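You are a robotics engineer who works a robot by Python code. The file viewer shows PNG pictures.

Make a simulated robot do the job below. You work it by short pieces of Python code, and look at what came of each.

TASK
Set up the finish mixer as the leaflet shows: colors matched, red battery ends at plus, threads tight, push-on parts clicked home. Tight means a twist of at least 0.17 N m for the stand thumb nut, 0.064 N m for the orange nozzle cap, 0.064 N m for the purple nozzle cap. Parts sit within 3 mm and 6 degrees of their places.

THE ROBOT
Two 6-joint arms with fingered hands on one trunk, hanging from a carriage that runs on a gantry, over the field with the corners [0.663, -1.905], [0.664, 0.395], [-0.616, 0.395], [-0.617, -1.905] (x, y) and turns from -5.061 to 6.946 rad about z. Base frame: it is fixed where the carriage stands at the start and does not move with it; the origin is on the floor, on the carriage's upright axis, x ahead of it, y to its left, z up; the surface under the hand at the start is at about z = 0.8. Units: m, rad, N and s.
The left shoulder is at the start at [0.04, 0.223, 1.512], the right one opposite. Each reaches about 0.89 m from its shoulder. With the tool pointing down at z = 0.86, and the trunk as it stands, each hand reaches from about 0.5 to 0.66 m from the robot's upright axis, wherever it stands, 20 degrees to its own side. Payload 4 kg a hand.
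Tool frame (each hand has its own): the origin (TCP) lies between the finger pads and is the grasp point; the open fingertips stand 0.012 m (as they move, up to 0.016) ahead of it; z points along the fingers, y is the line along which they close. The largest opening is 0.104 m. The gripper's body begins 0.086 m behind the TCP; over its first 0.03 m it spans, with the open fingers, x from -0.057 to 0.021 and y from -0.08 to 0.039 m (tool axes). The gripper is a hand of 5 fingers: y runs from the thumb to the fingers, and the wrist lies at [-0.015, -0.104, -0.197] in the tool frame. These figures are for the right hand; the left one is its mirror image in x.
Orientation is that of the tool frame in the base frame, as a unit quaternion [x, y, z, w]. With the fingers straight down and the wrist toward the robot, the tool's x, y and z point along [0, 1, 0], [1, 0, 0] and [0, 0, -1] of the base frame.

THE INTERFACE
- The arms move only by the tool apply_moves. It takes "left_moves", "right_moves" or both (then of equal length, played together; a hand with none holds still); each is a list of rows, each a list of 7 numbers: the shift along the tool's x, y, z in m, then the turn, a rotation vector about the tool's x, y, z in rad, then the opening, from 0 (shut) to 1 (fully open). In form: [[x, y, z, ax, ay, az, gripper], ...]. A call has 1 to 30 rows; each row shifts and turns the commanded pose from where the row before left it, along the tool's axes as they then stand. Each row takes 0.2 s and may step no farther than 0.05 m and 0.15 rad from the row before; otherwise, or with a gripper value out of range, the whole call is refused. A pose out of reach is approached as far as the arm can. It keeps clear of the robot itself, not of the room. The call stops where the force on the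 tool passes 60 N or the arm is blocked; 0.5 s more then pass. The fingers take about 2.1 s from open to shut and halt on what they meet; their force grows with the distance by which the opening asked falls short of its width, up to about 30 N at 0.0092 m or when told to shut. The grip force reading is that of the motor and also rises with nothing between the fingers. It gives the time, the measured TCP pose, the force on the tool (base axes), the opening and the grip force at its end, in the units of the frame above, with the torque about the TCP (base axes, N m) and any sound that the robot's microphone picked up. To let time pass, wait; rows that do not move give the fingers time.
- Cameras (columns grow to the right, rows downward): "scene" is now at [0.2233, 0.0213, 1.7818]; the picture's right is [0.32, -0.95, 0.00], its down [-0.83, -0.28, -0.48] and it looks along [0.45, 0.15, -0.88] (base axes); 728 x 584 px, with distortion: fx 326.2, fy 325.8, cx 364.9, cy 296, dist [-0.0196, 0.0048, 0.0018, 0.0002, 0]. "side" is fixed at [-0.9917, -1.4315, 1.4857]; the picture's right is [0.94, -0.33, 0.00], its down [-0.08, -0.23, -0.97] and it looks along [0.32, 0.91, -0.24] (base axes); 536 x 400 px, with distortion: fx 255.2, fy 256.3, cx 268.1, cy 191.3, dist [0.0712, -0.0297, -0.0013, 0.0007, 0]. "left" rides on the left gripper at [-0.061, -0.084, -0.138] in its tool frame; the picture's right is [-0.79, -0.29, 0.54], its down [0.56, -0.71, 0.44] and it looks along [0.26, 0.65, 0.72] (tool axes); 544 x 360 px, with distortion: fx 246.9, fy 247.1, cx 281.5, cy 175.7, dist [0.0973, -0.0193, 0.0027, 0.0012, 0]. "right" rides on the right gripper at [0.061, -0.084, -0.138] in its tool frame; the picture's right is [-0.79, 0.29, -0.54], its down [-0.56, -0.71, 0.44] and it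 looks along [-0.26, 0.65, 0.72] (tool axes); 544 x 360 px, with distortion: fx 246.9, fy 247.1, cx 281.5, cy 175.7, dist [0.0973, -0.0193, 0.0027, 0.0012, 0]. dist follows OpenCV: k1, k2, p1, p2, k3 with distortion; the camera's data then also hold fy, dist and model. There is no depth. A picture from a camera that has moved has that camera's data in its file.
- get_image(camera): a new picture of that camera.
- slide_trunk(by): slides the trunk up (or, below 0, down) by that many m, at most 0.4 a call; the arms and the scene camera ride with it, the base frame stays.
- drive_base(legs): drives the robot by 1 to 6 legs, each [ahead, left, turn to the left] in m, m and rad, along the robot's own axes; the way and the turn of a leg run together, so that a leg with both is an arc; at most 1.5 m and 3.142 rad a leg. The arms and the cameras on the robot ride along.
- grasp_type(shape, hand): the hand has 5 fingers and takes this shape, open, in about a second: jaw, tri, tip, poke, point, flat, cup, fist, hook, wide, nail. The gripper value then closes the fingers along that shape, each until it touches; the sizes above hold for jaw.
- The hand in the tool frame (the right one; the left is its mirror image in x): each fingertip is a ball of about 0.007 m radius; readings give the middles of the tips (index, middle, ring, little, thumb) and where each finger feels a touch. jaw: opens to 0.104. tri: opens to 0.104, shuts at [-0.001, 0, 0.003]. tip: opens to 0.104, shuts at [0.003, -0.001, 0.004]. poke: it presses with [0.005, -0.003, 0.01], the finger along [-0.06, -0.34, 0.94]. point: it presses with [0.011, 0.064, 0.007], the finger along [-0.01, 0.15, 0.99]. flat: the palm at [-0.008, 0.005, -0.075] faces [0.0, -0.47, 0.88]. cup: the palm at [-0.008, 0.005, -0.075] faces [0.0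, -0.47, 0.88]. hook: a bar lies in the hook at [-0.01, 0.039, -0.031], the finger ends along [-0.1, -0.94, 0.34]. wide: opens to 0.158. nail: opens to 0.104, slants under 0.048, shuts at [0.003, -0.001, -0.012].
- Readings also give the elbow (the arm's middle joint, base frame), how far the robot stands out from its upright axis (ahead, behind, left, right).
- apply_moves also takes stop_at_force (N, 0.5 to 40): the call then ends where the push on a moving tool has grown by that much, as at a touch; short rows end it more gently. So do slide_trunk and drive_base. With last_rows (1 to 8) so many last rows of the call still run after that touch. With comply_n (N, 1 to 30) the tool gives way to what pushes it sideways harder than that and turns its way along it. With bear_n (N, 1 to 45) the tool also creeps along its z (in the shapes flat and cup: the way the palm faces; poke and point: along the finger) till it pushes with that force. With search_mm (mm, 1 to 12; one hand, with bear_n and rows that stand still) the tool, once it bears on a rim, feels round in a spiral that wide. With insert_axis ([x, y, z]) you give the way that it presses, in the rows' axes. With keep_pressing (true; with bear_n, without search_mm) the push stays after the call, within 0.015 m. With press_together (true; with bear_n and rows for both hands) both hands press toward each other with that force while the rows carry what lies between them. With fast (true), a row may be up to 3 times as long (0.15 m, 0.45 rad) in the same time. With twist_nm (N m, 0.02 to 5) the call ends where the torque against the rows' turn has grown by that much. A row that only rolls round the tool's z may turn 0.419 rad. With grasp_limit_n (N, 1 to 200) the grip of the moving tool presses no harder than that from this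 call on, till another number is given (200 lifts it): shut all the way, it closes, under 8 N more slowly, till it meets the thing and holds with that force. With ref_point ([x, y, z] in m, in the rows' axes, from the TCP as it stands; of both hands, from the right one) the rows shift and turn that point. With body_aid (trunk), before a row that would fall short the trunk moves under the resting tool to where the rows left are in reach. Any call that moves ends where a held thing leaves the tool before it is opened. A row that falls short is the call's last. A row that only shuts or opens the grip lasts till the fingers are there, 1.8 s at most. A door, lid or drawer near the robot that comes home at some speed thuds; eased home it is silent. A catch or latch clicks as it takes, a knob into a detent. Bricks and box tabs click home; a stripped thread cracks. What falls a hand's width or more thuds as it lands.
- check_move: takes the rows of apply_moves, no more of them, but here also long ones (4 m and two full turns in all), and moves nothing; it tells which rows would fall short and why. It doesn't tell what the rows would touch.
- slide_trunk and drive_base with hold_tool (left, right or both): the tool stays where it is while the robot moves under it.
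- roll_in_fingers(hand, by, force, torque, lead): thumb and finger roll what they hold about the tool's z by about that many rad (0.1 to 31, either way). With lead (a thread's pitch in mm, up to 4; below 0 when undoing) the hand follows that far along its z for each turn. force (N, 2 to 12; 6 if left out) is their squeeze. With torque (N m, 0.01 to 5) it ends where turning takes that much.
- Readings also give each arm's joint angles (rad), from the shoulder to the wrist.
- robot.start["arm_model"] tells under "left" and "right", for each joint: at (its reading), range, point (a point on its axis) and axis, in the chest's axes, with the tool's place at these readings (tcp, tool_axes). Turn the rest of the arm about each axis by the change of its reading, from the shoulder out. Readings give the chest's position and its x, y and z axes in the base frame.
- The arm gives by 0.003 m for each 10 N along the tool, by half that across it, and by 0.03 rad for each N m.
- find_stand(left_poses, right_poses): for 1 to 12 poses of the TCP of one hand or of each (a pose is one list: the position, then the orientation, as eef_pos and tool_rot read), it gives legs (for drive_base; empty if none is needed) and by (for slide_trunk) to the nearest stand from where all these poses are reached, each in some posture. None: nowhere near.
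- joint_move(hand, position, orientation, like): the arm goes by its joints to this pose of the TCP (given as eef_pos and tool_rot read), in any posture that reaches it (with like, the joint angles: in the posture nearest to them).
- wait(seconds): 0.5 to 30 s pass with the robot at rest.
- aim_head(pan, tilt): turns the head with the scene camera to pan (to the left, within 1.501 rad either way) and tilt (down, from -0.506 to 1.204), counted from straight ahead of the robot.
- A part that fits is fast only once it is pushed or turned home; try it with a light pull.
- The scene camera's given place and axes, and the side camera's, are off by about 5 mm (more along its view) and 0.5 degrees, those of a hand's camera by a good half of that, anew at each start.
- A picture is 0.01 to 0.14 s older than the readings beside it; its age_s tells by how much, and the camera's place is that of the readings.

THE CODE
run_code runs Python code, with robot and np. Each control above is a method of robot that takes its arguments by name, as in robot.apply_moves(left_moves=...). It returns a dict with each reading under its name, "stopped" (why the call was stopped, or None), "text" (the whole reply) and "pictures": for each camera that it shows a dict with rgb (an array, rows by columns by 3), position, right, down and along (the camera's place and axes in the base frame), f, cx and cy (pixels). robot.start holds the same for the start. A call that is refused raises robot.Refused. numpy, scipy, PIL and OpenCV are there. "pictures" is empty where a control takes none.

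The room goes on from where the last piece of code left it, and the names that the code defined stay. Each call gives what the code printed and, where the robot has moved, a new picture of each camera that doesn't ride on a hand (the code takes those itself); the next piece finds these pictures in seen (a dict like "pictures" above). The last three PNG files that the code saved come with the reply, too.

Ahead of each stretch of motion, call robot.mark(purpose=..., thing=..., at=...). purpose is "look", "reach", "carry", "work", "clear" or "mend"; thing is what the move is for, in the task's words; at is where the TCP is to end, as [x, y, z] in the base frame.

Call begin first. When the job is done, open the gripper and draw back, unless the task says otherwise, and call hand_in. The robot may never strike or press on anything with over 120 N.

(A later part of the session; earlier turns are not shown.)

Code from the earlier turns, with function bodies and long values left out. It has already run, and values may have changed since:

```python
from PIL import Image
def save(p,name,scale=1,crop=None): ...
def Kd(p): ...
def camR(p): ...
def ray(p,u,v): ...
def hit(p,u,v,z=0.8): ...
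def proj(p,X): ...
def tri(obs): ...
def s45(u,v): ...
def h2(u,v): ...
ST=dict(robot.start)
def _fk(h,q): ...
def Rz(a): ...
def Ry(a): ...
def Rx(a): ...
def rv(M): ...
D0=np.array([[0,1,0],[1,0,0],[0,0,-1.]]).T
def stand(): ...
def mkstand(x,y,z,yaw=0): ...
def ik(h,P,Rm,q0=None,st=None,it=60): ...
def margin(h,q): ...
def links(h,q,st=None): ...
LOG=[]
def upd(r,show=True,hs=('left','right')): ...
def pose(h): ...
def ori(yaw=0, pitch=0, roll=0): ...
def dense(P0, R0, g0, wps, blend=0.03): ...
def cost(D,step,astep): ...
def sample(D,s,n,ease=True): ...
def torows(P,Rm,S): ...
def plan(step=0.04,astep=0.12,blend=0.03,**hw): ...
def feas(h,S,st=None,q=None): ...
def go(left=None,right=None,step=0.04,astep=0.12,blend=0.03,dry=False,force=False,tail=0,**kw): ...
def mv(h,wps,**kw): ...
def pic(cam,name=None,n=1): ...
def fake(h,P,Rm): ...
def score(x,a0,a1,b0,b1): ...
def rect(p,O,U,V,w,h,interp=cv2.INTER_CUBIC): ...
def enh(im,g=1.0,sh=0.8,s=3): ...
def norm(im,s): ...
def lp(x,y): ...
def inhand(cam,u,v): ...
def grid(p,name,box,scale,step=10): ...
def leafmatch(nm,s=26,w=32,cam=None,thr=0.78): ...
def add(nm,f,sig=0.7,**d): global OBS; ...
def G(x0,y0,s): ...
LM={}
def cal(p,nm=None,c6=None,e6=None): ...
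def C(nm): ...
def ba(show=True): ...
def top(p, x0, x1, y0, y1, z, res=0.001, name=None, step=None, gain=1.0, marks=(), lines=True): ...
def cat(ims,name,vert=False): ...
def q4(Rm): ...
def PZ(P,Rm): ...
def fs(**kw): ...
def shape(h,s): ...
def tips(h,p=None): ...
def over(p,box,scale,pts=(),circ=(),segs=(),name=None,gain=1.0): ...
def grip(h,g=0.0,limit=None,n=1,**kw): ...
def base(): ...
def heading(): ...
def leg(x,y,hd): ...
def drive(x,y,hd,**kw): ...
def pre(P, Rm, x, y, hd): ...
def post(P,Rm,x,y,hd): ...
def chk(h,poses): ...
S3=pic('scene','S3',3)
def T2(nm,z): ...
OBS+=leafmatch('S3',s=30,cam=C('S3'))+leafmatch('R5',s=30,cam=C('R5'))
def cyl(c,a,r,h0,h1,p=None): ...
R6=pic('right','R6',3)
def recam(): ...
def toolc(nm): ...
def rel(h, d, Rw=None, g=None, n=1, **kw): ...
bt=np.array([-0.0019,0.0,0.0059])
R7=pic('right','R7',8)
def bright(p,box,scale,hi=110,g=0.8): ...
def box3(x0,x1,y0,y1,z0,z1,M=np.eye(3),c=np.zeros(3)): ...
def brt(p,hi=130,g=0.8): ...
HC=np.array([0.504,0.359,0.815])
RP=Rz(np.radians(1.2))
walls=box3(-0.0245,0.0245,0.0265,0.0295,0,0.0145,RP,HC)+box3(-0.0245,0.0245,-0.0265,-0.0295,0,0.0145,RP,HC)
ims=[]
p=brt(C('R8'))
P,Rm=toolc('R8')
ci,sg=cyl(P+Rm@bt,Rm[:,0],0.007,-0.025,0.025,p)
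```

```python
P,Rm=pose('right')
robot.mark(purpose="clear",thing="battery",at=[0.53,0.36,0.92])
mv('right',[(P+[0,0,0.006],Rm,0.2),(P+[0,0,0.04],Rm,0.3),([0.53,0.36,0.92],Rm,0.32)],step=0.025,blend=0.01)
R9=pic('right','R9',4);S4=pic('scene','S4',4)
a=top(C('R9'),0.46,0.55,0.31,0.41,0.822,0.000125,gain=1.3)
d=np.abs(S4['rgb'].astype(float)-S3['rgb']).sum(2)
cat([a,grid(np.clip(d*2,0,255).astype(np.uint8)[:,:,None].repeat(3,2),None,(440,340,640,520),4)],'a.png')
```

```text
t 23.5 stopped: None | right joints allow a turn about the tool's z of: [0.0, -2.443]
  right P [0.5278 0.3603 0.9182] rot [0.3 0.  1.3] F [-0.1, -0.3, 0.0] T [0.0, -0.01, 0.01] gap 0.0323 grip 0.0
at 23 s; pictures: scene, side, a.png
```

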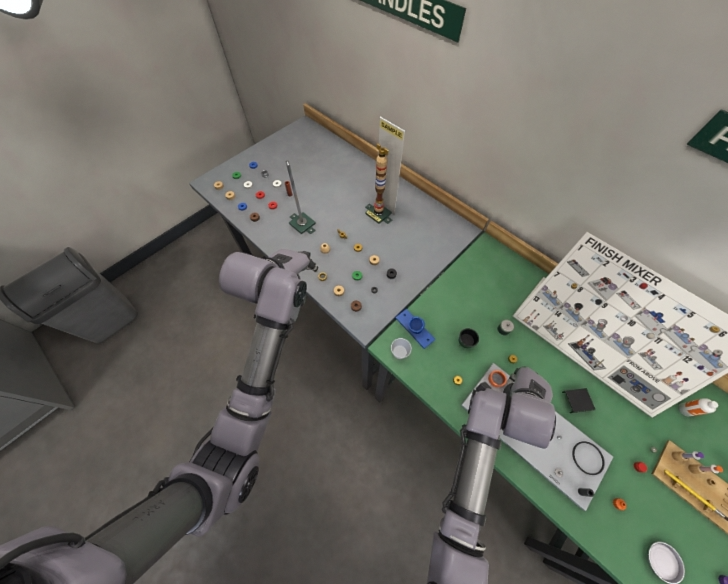

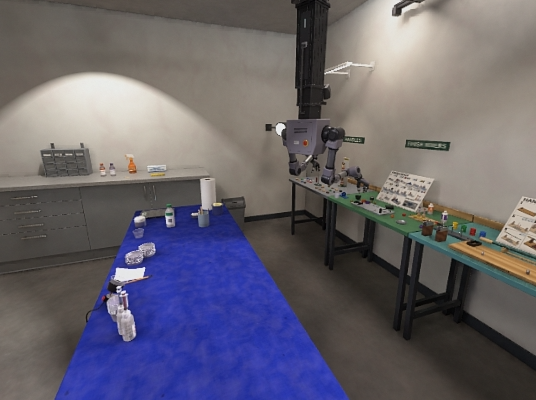

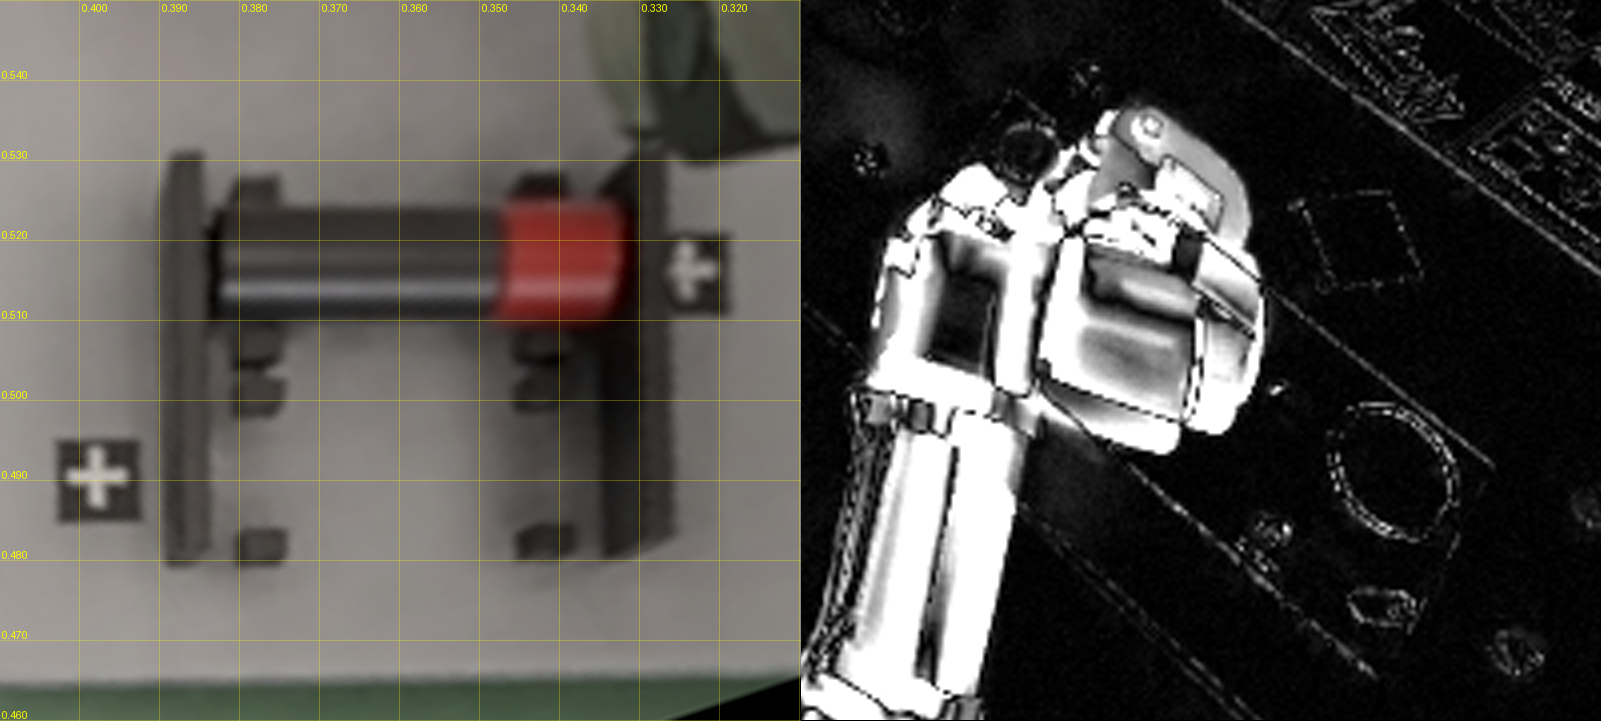

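```python
robot.mark(purpose="reach",thing="battery",at=[0.721,-0.222,0.817])
drive(0.15,-0.245,25)
R10=pic('right','R10',4);S5=pic('scene','S5',4)
save(R10,'a.png',2)
cat([top(C(n),0.68,0.77,-0.27,-0.18,0.81,0.00018,gain=1.4) for n in('R10','S5','S4')],'b.png')
```

```text
t 27.3 stopped: None | 
  left P [0.5193 0.2336 1.0301] rot [-0.2  0.2 25. ] F [0.3, 0.5, 0.7] T [0.03, 0.0, 0.0] gap 0.104 grip 0.0
  right P [ 0.6961 -0.2608  0.918 ] rot [ 0.3 -0.2  0.8] F [0.2, -0.4, -0.2] T [0.01, 0.03, 0.01] gap 0.035 grip 0.1
  base [0.1474, -0.2439, 0.423] 0.4316674643559719
at 27 s; pictures: scene, side, a.png, b.png
```

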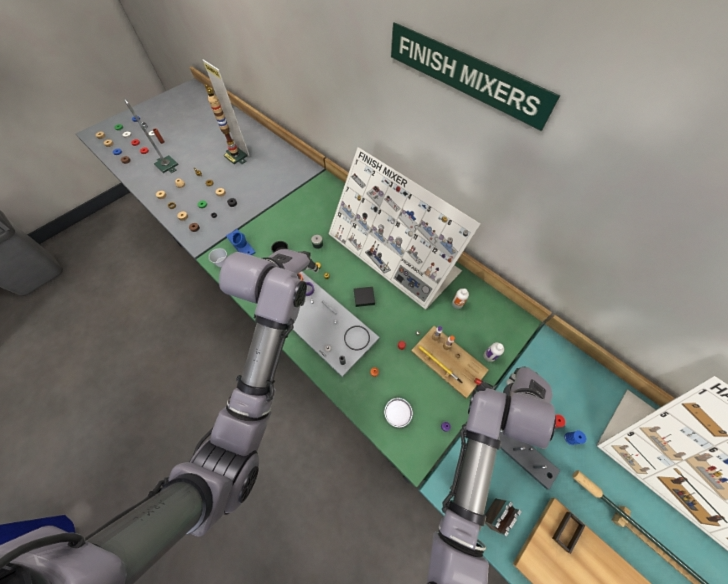

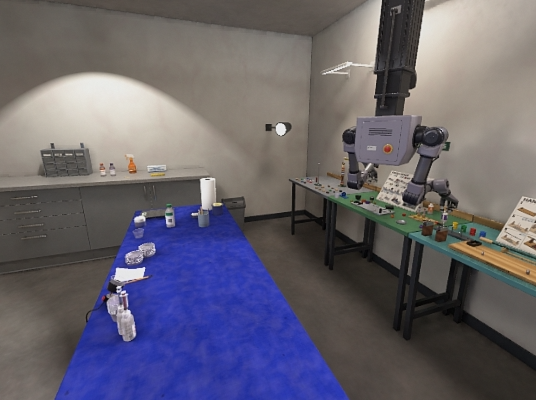

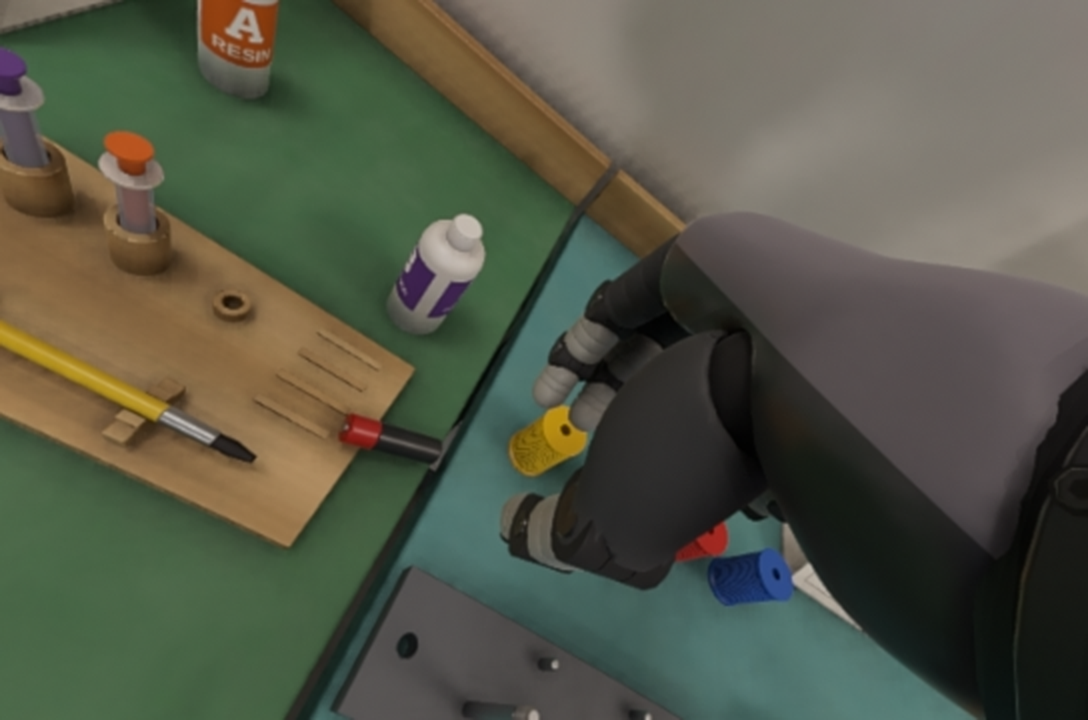

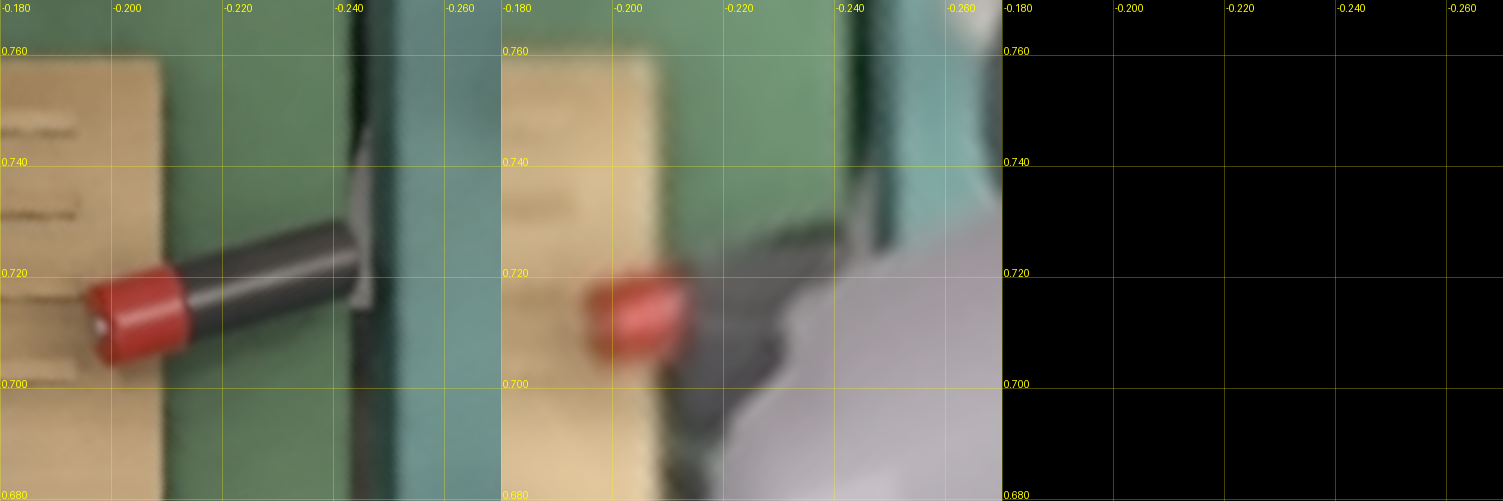

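```python
add('R10',h2,0.5,rkFR=(415,370),rkNR=(288,547),rkhole=(231,302),syO=(129,149),Btop=(466,227))
add('S1',G(440,280,6),0.5,Btop=(812,314))
OBS+=leafmatch('S5',s=30,cam=C('S5'))
ba(False)
for k in('rkFR','rkNR','rkhole','syO','Btop'): print(k,LM[k])
print(tri([(C('R10'),*h2(343,432)),(C('R0'),*G(-.4,-.4,4)(1076,962)),(C('S1'),*G(440,280,6)(742,553))]))
B2=np.array([0.7182,-0.2198,0.8118]);a2=Rz(np.radians(15))@Rx(np.radians(11))@np.array([0,1,0])
ims=[]
for nm,sc_ in(('R10',6),('R0',7),('S1',12)):
    p=brt(C(nm),180);u,v=proj(p,B2);ci,sg=cyl(B2,a2,0.007,-0.025,0.025,p);w=250/sc_
    ims.append(over(p,(u-w,v-w,u+w,v+w),sc_,circ=ci,segs=sg))
cat(ims,'a.png')
```

```text
rkFR [ 0.7611 -0.2091  0.8072]
rkNR [ 0.6573 -0.2088  0.8087]
rkhole [ 0.7342 -0.1233  0.8157]
syO [ 0.7335 -0.0844  0.8765]
Btop [ 0.7995 -0.1881  0.8836]
(array([ 0.7082, -0.1982,  0.8165]), [0.0016, 0.0006, 0.0013])
at 27 s; pictures: a.png
```

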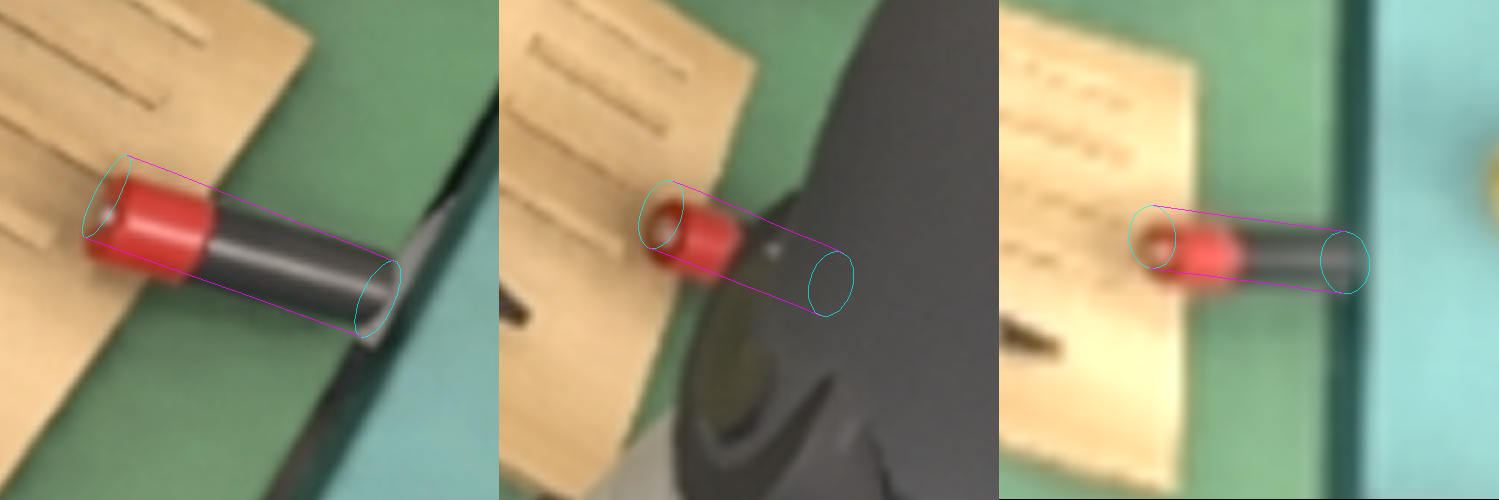

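```python
B2=np.array([0.7163,-0.221,0.812]);Rb=Rz(np.radians(19.2))@Rx(np.radians(10.7))@D0;a2=Rb[:,0]
Pg=B2-Rb@np.array([0.0015,0,0.0052]);print(Pg,a2)
mv('right',[(Pg-Rb[:,2]*0.06,Rb,0.28),(Pg-Rb[:,2]*0.022,Rb,0.26)],step=0.03)
R11=pic('right','R11',3);p=brt(C('R11'),170);P,Rm=toolc('R11');print(P,ST['right_fingertips'])
ci,sg=cyl(B2,a2,0.007,-0.025,0.025,p)
over(p,(200,160,340,300),6,circ=ci+[(P+Rm@t,0.007) for t in np.array(ST['right_fingertips'])[[0,1,4]]],segs=sg,name='a.png')
```

```text
[ 0.7171 -0.2233  0.8168] [-0.3231  0.928   0.1857]
t 29.0 stopped: None | right joints allow a turn about the tool's z of: [0.698, -1.745]
  right P [ 0.7186 -0.2263  0.8377] rot [10.6  2.1 19. ] F [0.4, -0.7, 0.0] T [-0.02, -0.02, -0.01] gap 0.0257 grip 0.1
[ 0.7185 -0.227   0.8388] [[0.0074, 0.0201, 0.0044], [-0.0093, 0.0208, 0.0043], [-0.0259, -0.0071, -0.0557], [-0.0419, -0.0106, -0.062], [0.0001, -0.0203, 0.0031]]
at 29 s; pictures: scene, side, a.png
```

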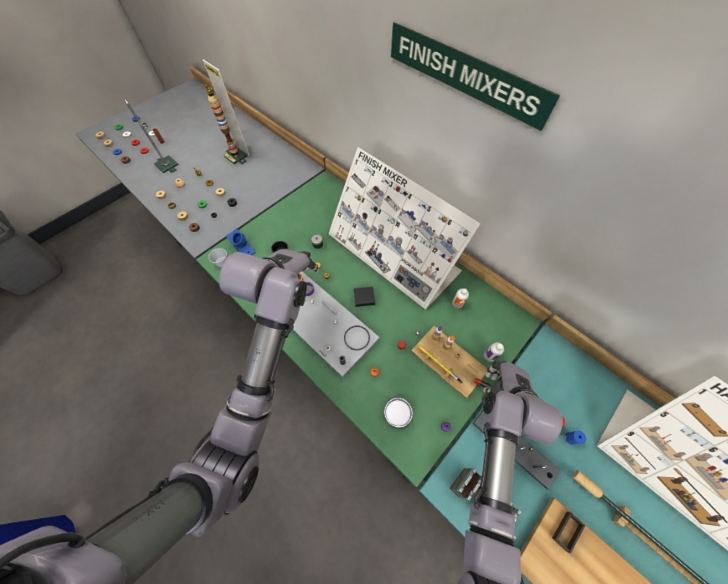

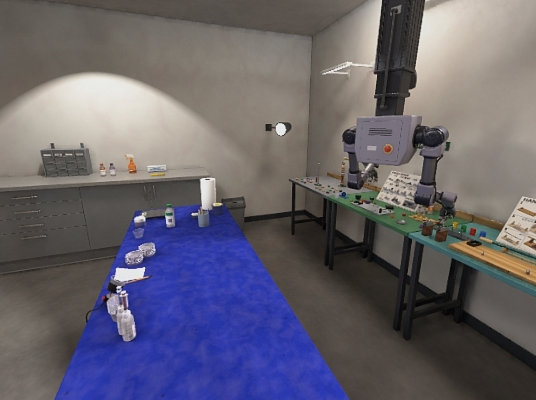

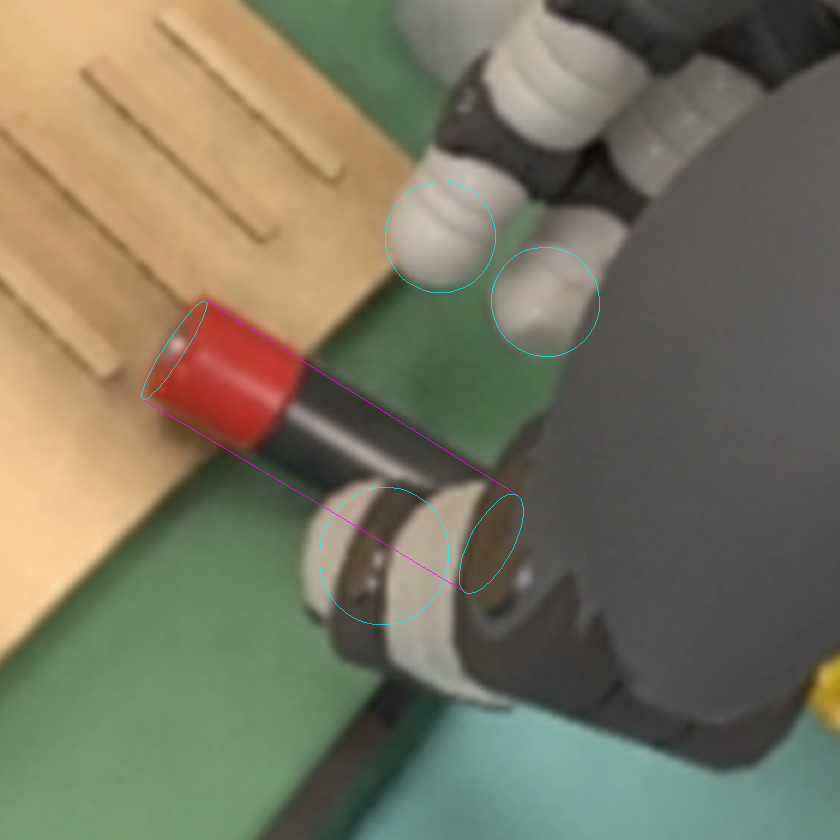

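```python
rel('right',Pg-toolc('R11')[0],n=4,stop_at_force=3)
grip('right',0.0,limit=12,n=4)
R12=pic('right','R12',3);p=brt(C('R12'),170);P,Rm=toolc('R12');print(P,Rm.T@(B2-P))
ci,sg=cyl(B2,a2,0.007,-0.025,0.025,p)
over(p,(200,160,340,300),5,circ=ci+[(P+Rm@t,0.007) for t in np.array(ST['right_fingertips'])[[0,1,4]]],segs=sg,name='a.png')
```

```text
t 30.7 stopped: stopped in row 4 (right hand): the force on the tool changed by as much as was asked; the commanded pose now lies on the row's line, as far along as the tool got | right joints allow a turn about the tool's z of: [0.698, -1.571] | stopped in row 4 (right hand): the force on the tool changed by as much as was asked; the commanded pose now lies on the row's line, as far along as the tool got
  right P [ 0.717  -0.2241  0.8178] rot [10.6  2.  19. ] F [-1.3, -0.1, 2.1] T [0.03, -0.06, 0.01] gap 0.0265 grip 0.2
    right_touch: [[0.0047, 0.0213, 0.0124], -, -, -, -]
t 32.6 stopped: None | right joints allow a turn about the tool's z of: [0.698, -1.571]
  right P [ 0.7167 -0.2233  0.8182] rot [10.6  2.  19. ] F [0.2, -0.9, 1.4] T [-0.01, 0.0, -0.01] gap 0.0072 grip 11.1
    right_mean force: [-0.08, -0.16, 1.05]
    right_touch: [[0.0067, 0.0046, 0.0052], [-0.0104, 0.0039, 0.0051], -, -, [0.0006, -0.0083, 0.0051]]
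   tips [[0.0053, 0.0101, 0.0047], [-0.0098, 0.0093, 0.0042]] [0.0006, -0.0138, 0.0037]
[ 0.7176 -0.2228  0.8201] [ 0.0006 -0.0006  0.0083]
at 33 s; pictures: scene, side, a.png
```

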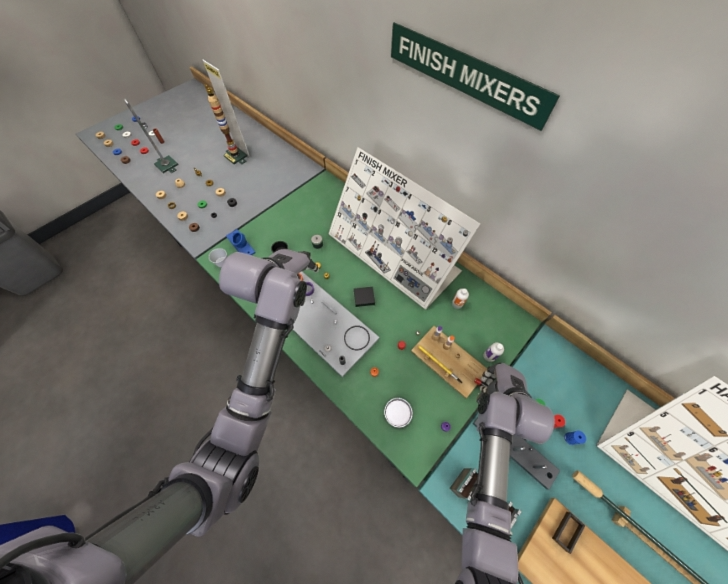

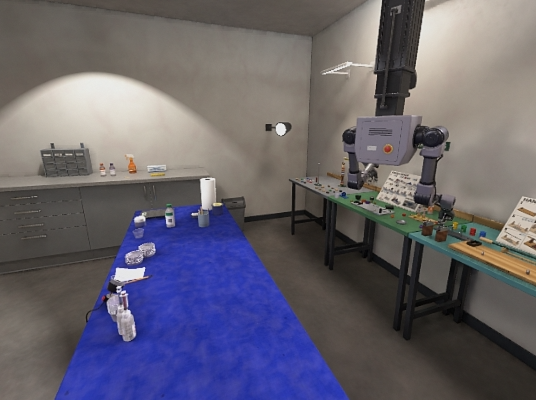

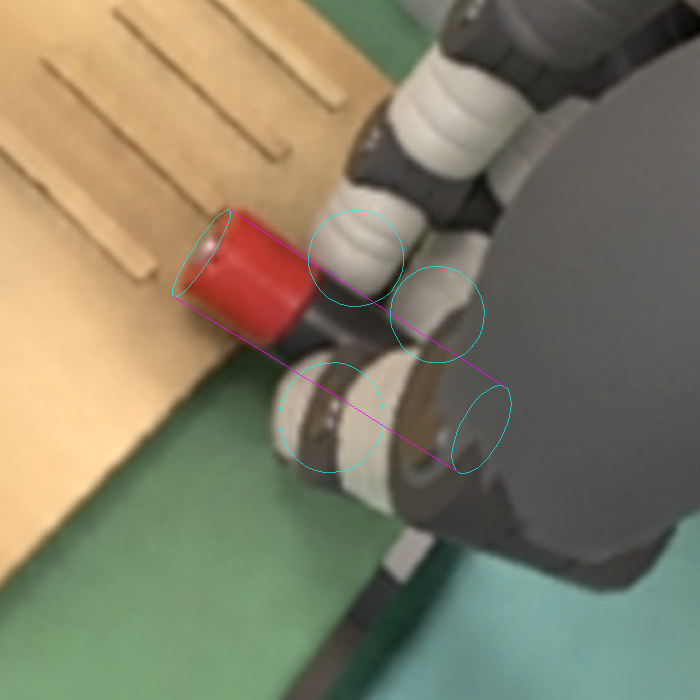

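```python
STB=(-0.04,0.37,25)
robot.mark(purpose="carry",thing="battery",at=[0.491,0.358,0.833])
Pa,Ra=pre([0.492,0.358,0.872],ori(1.2),*STB);print(Pa)
P,Rm=pose('right')
mv('right',[(P+[0,0,0.035],Rm),(Pa,Ra)],blend=0.02,step=0.03)
drive(*STB)
R13=pic('right','R13',4);p=brt(C('R13'),150);P,Rm=toolc('R13');print(P)
bt=np.array([0.0003,-0.0012,0.0066])
ci,sg=cyl(P+Rm@bt,Rm[:,0],0.007,-0.0245,0.0245,p)
over(p,(175,185,305,335),7,circ=ci,segs=sg+walls,name='a.png')
```

```text
[ 0.6793 -0.2586  0.872 ]
t 34.1 stopped: None | right joints allow a turn about the tool's z of: [0.0, -3.491]
  right P [ 0.6797 -0.2577  0.8723] rot [ 0.2 -0.1  1.5] F [-0.5, 0.2, -0.2] T [0.01, -0.03, 0.02] gap 0.006 grip 12.3
    right_touch: [[0.007, 0.0047, 0.0064], [-0.0097, 0.0043, 0.005], -, -, [0.0, -0.0089, 0.0054]]
t 38.1 stopped: None | 
  left P [0.3284 0.8511 1.03  ] rot [-0.2  0.2 25.3] F [-0.4, -0.7, -0.7] T [-0.02, 0.0, 0.02] gap 0.104 grip 0.0
  right P [0.4924 0.3596 0.8725] rot [0.2 0.  1.8] F [0.3, -0.4, 0.5] T [-0.01, -0.01, 0.02] gap 0.0063 grip 11.5
    right_touch: [[0.0073, 0.0049, 0.0048], [-0.0103, 0.004, 0.0048], -, -, [0.0, -0.0097, 0.0053]]
  base [-0.0388, 0.3695, 0.438] 0.43640968183661555
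[0.4932 0.3601 0.8718]
at 38 s; pictures: scene, side, a.png
```

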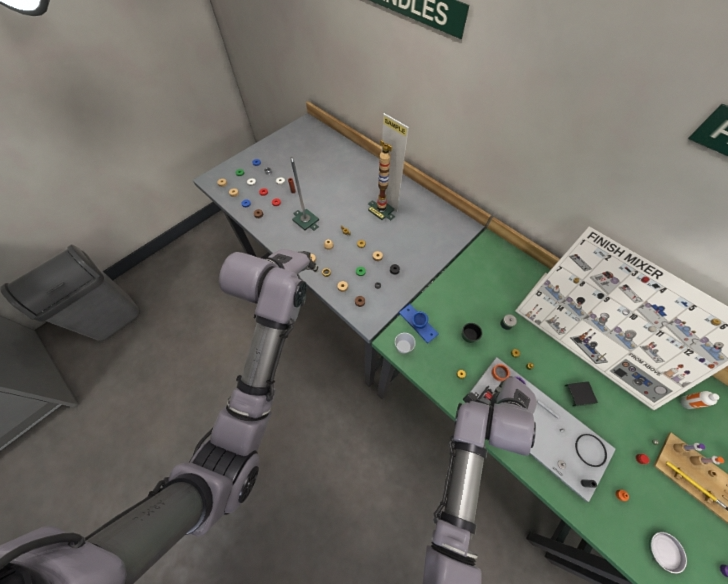

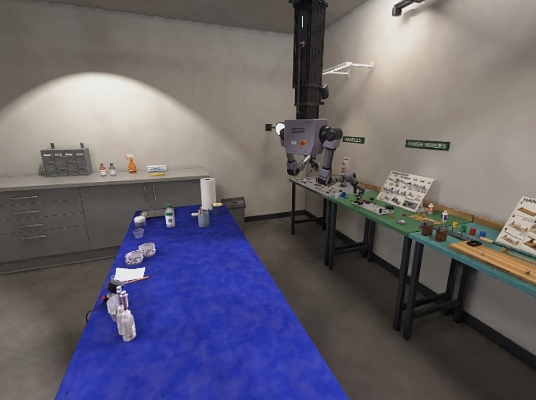

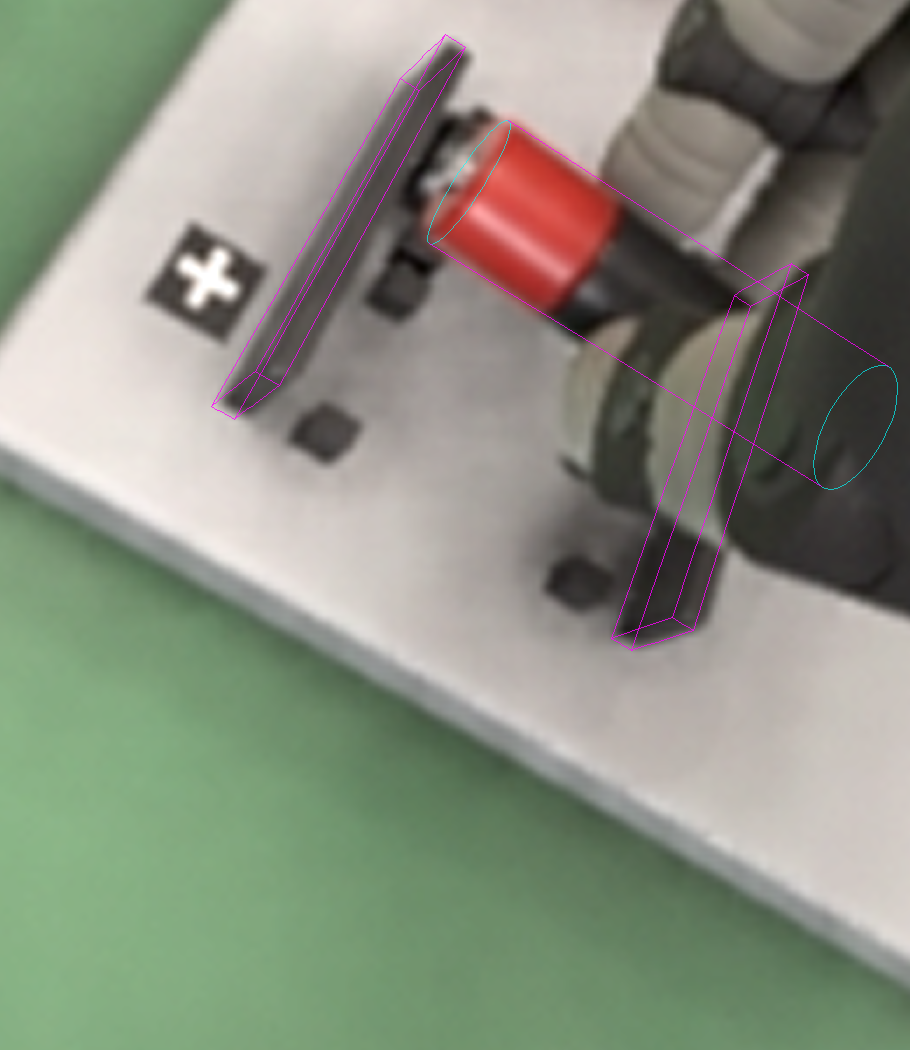

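```python
bt=np.array([0.0003,-0.0012,0.0066])
P,Rm=toolc('R13');face=P+Rm@(bt+[0.0247,0,0])
d=np.array([0.4905,0.3825,0.8395])-face;print(d)
rel('right',d,Rw=Rz(np.radians(-0.5)),n=3)
R14=pic('right','R14',4);p=brt(C('R14'),150);P,Rm=toolc('R14');print(P+Rm@(bt+[0.0247,0,0]))
ci,sg=cyl(P+Rm@bt,Rm[:,0],0.007,-0.0245,0.0247,p)
a=over(p,(195,150,305,290),6,circ=ci,segs=sg+walls)
cat([a,top(p,0.465,0.54,0.32,0.41,0.8295,0.0001)],'a.png')
```

```text
[-0.0007 -0.0026 -0.0257]
t 39.2 stopped: None | right joints allow a turn about the tool's z of: [0.0, -3.142]
  right P [0.4906 0.3579 0.8471] rot [0.2 0.  1.1] F [0.0, -0.2, -0.9] T [0.0, 0.0, 0.0] gap 0.0072 grip 11.8
    right_touch: [[0.007, 0.0046, 0.005], [-0.0103, 0.0035, 0.0056], -, -, [-0.0012, -0.009, 0.0054]]
[0.4908 0.3839 0.8411]
at 39 s; pictures: scene, side, a.png
```

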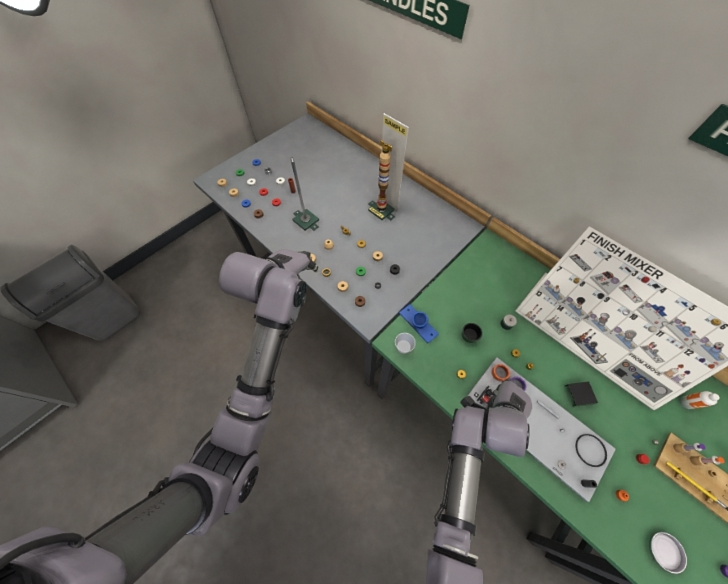

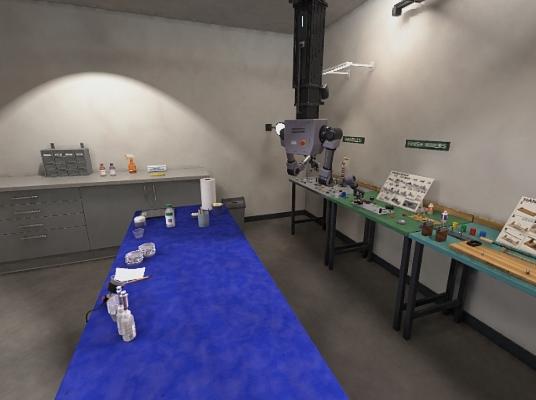

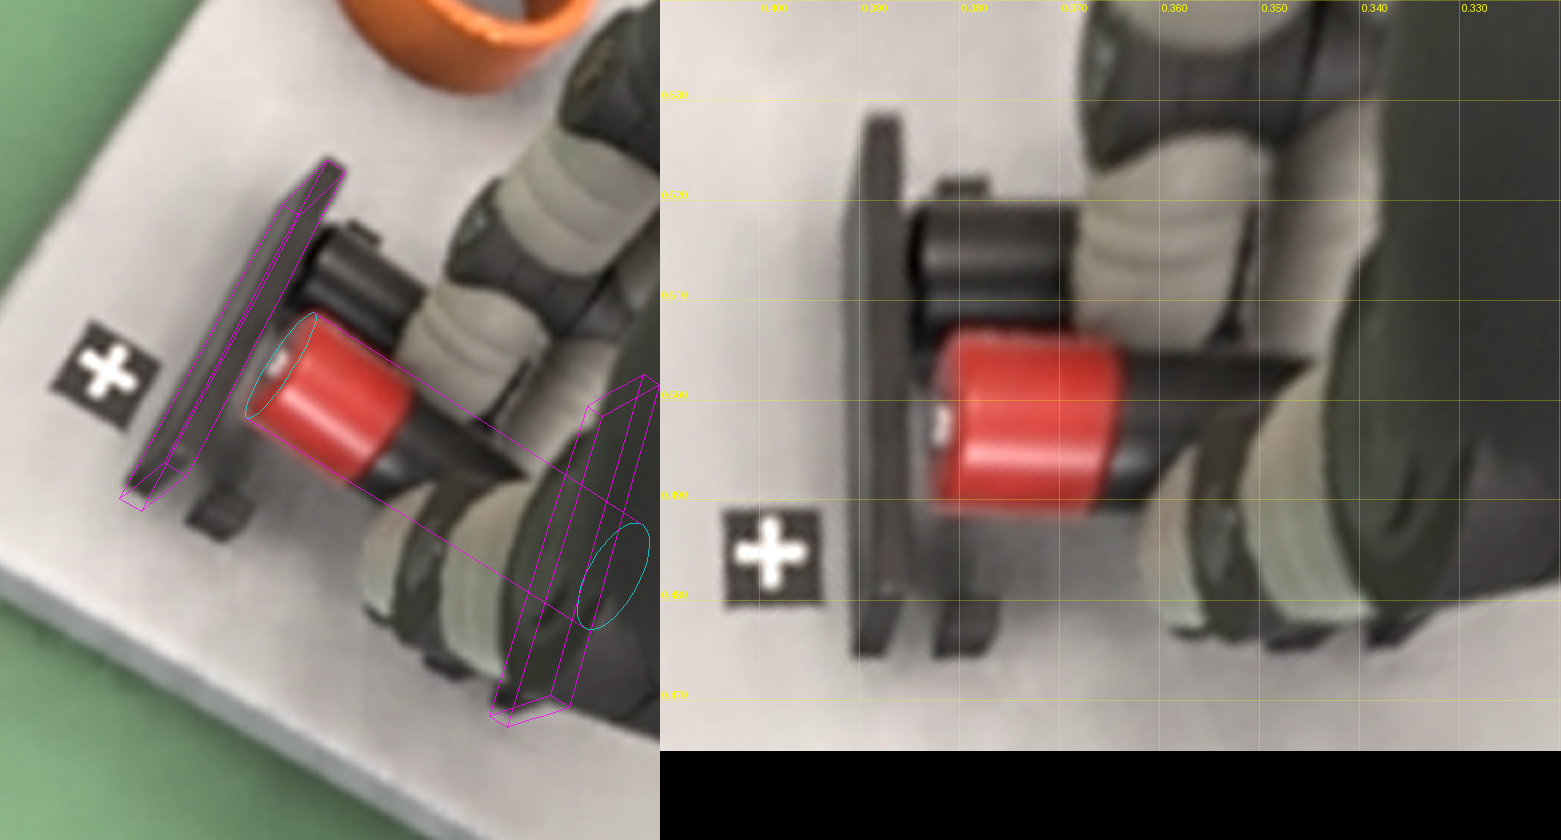

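```python
r=upd(robot.apply_moves(right_moves=[[-0.0009,0,0.002,0,0,0,0]]+[[0,0,0.0028,0,0,0,0]]*5,stop_at_force=2.5),hs=('right',))
R15=pic('right','R15',3);p=brt(C('R15'),150);P,Rm=toolc('R15');print(P+Rm@(bt+[0.0247,0,0]))
ci,sg=cyl(P+Rm@bt,Rm[:,0],0.007,-0.0245,0.0247,p)
over(p,(195,150,305,290),5,circ=ci,segs=sg+walls,name='a.png')
```

```text
t 40.1 stopped: stopped in row 3 (right hand): the held thing left the tool; the commanded pose is now the measured one | right joints allow a turn about the tool's z of: [0.0, -2.967] | stopped in row 3 (right hand): the held thing left the tool; the commanded pose is now the measured one
  right P [0.4928 0.3567 0.8445] rot [0.2 0.  1.1] F [0.2, 0.0, 0.4] T [0.02, 0.02, 0.02] gap 0.0001 grip 6.4
[0.4903 0.3819 0.8386]
at 40 s; pictures: scene, side, a.png
```

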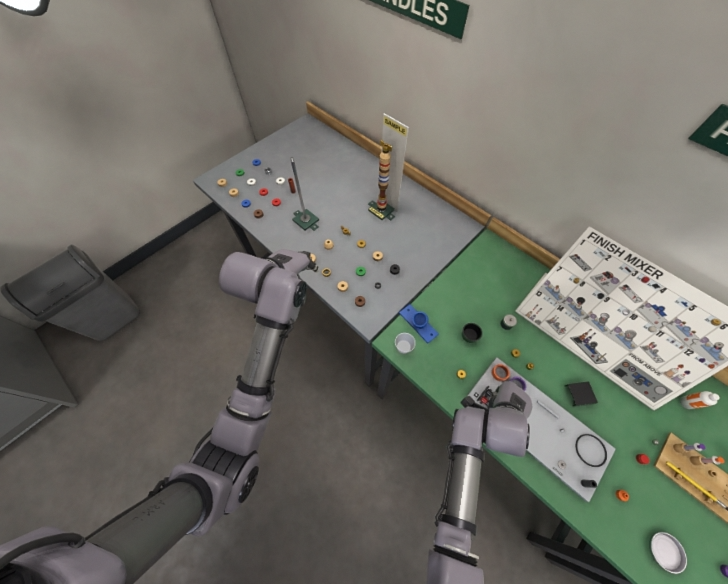

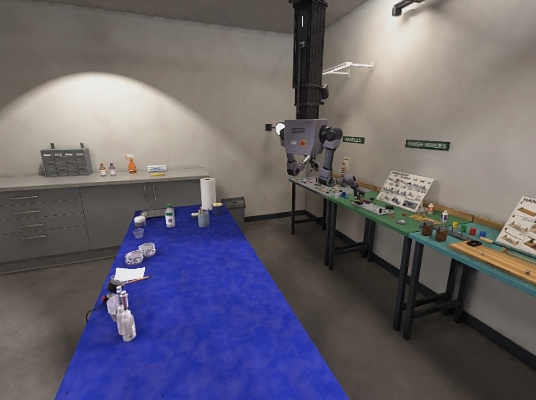

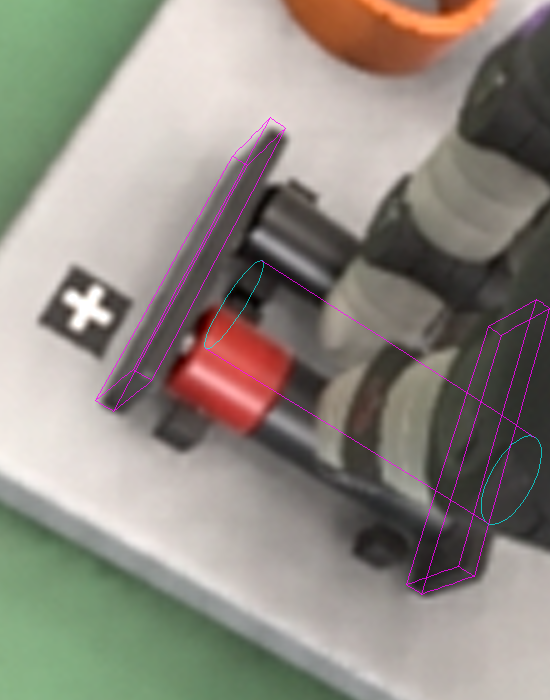

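```python
P,Rm=pose('right')
robot.mark(purpose="clear",thing="battery",at=[0.53,0.35,0.91])
mv('right',[(P+[0,0,0.03],Rm,0.15),([0.53,0.35,0.91],Rm,0.42)],step=0.025,blend=0.02)
R16=pic('right','R16',4)
a=top(C('R16'),0.46,0.55,0.31,0.41,0.822,0.000125,gain=1.4)
cat([a,bright(R16,(150,200,300,350),4.8,150)],'a.png')
```

```text
t 41.6 stopped: None | right joints allow a turn about the tool's z of: [0.175, -3.491]
  right P [0.5289 0.3503 0.9107] rot [0.2 0.  1.1] F [0.1, -0.6, -0.6] T [-0.01, -0.01, -0.01] gap 0.0321 grip 0.0
at 42 s; pictures: scene, side, a.png
```

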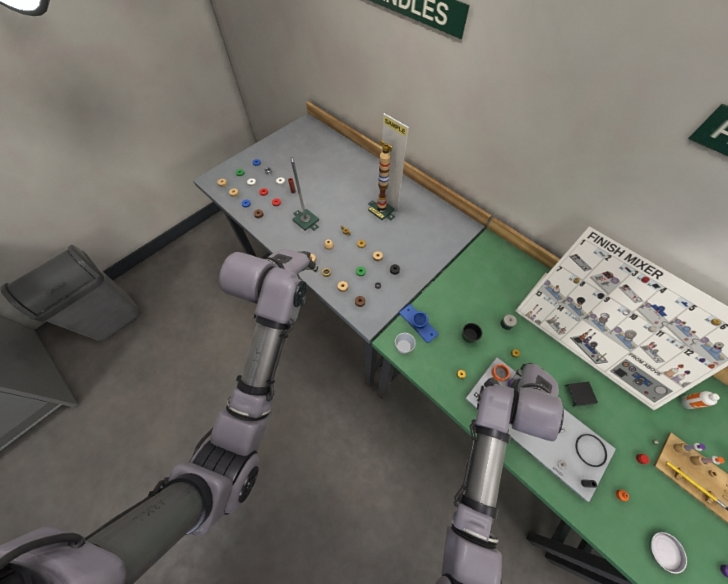

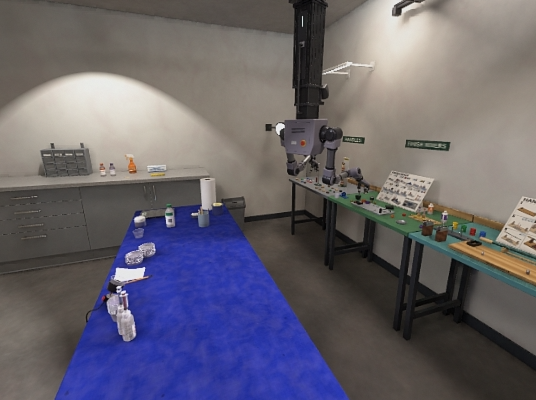

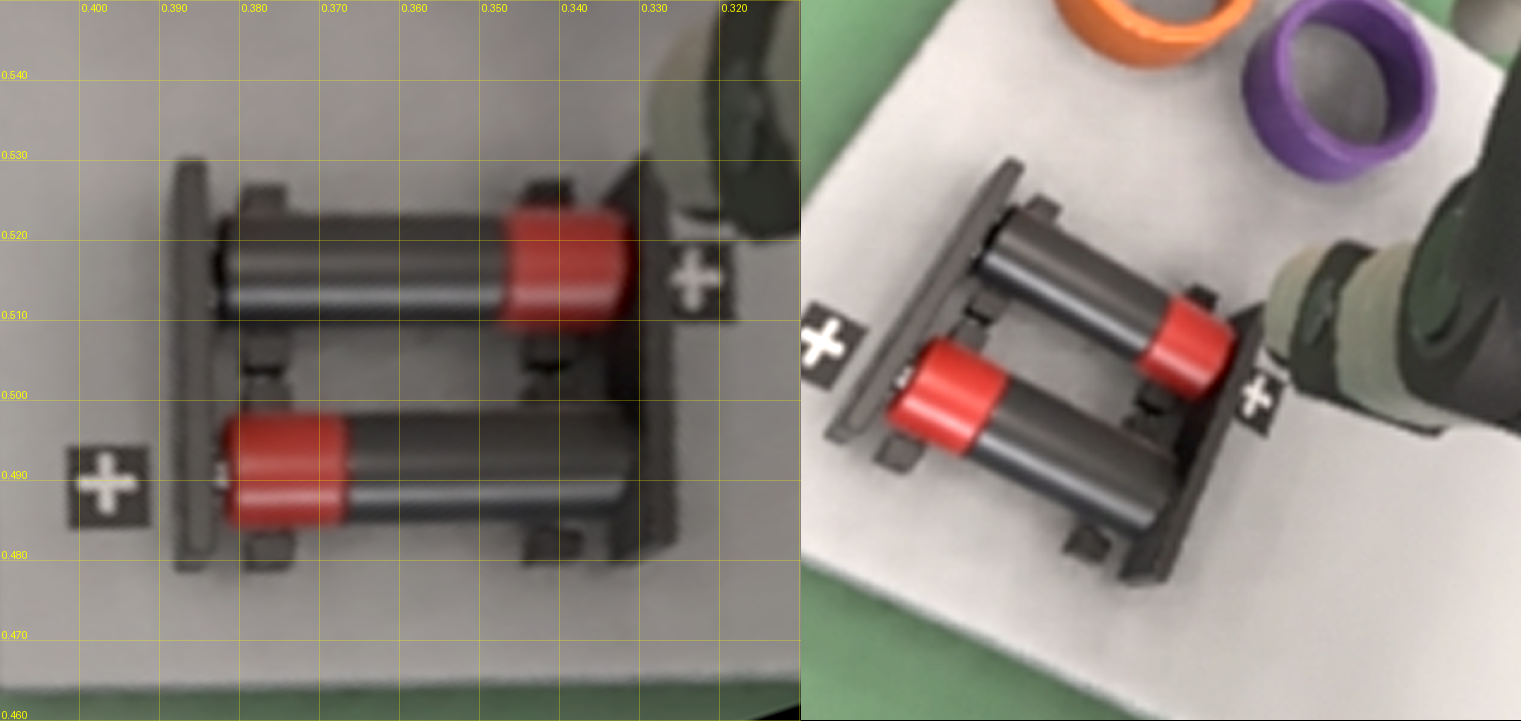

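```python
robot.mark(purpose="work",thing="battery",at=[0.492,0.36,0.837])
mv('right',[([0.4917,0.3595,0.875],ori(1.2),0.05),([0.4917,0.3595,0.846],ori(1.2),0.0)],step=0.02,blend=0.02,grasp_limit_n=30)
rel('right',[0,0,-0.02],n=8,stop_at_force=18)
```

```text
t 43.5 stopped: None | right joints allow a turn about the tool's z of: [0.0, -3.142]
  right P [0.4914 0.3599 0.8469] rot [0.2 0.  1.1] F [1.1, 0.0, 0.4] T [0.04, 0.0, 0.02] gap 0.0 grip 0.1
t 45.6 stopped: stopped in row 8 (right hand): the force on the tool changed by as much as was asked; the commanded pose now lies on the row's line, as far along as the tool got | right joints allow a turn about the tool's z of: [0.0, -2.793] | stopped in row 8 (right hand): the force on the tool changed by as much as was asked; the commanded pose now lies on the row's line, as far along as the tool got
  right P [0.4927 0.3597 0.8376] rot [ 0.1 -0.2  1.3] F [-0.7, 0.3, 3.4] T [-0.04, 0.02, -0.03] gap 0.0 grip 7.8
at 46 s; pictures: scene, side
```

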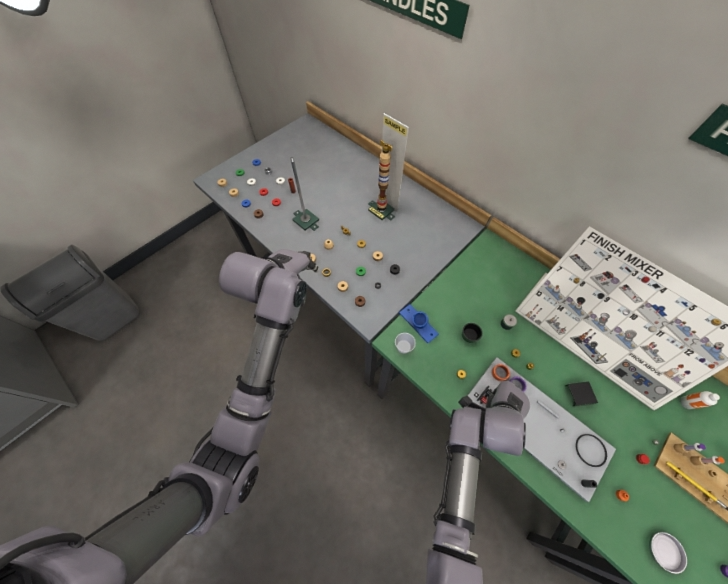

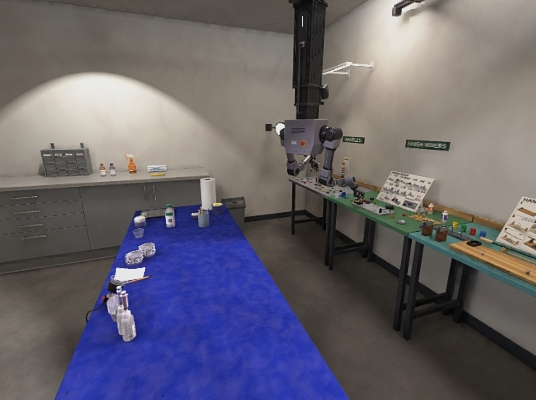

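```python
P,Rm=pose('right')
robot.mark(purpose="reach",thing="red speed knob",at=[0.650,0.011,0.814])
mv('right',[(P+[0,0,0.035],Rm,0.05),([0.51,0.36,0.895],Rm,0.42)],step=0.025,blend=0.02)
drive(0.0,0.11,25)
R17=pic('right','R17',4);S6=pic('scene','S6',4)
save(R17,'a.png',2)
cat([top(C(n),0.62,0.68,-0.02,0.04,0.8125,0.00015,gain=1.3) for n in('R0','L0','S6')],'b.png')
```

```text
t 47.3 stopped: None | right joints allow a turn about the tool's z of: [0.0, -3.491]
  right P [0.5087 0.3609 0.8935] rot [-0.2  0.   1.3] F [0.4, 0.2, -0.5] T [0.0, -0.01, 0.03] gap 0.0251 grip 0.2
t 49.7 stopped: None | 
  left P [0.368  0.5895 1.0299] rot [-0.1  0.1 25.2] F [0.6, 0.2, -0.1] T [0.01, -0.02, -0.05] gap 0.104 grip 0.1
  right P [0.5465 0.0992 0.8929] rot [-0.2  0.1  1.2] F [0.9, 0.0, -0.8] T [-0.01, 0.01, 0.01] gap 0.0424 grip 0.1
  base [-0.0017, 0.1094, 0.432] 0.43466373643021716
at 50 s; pictures: scene, side, a.png, b.png
```

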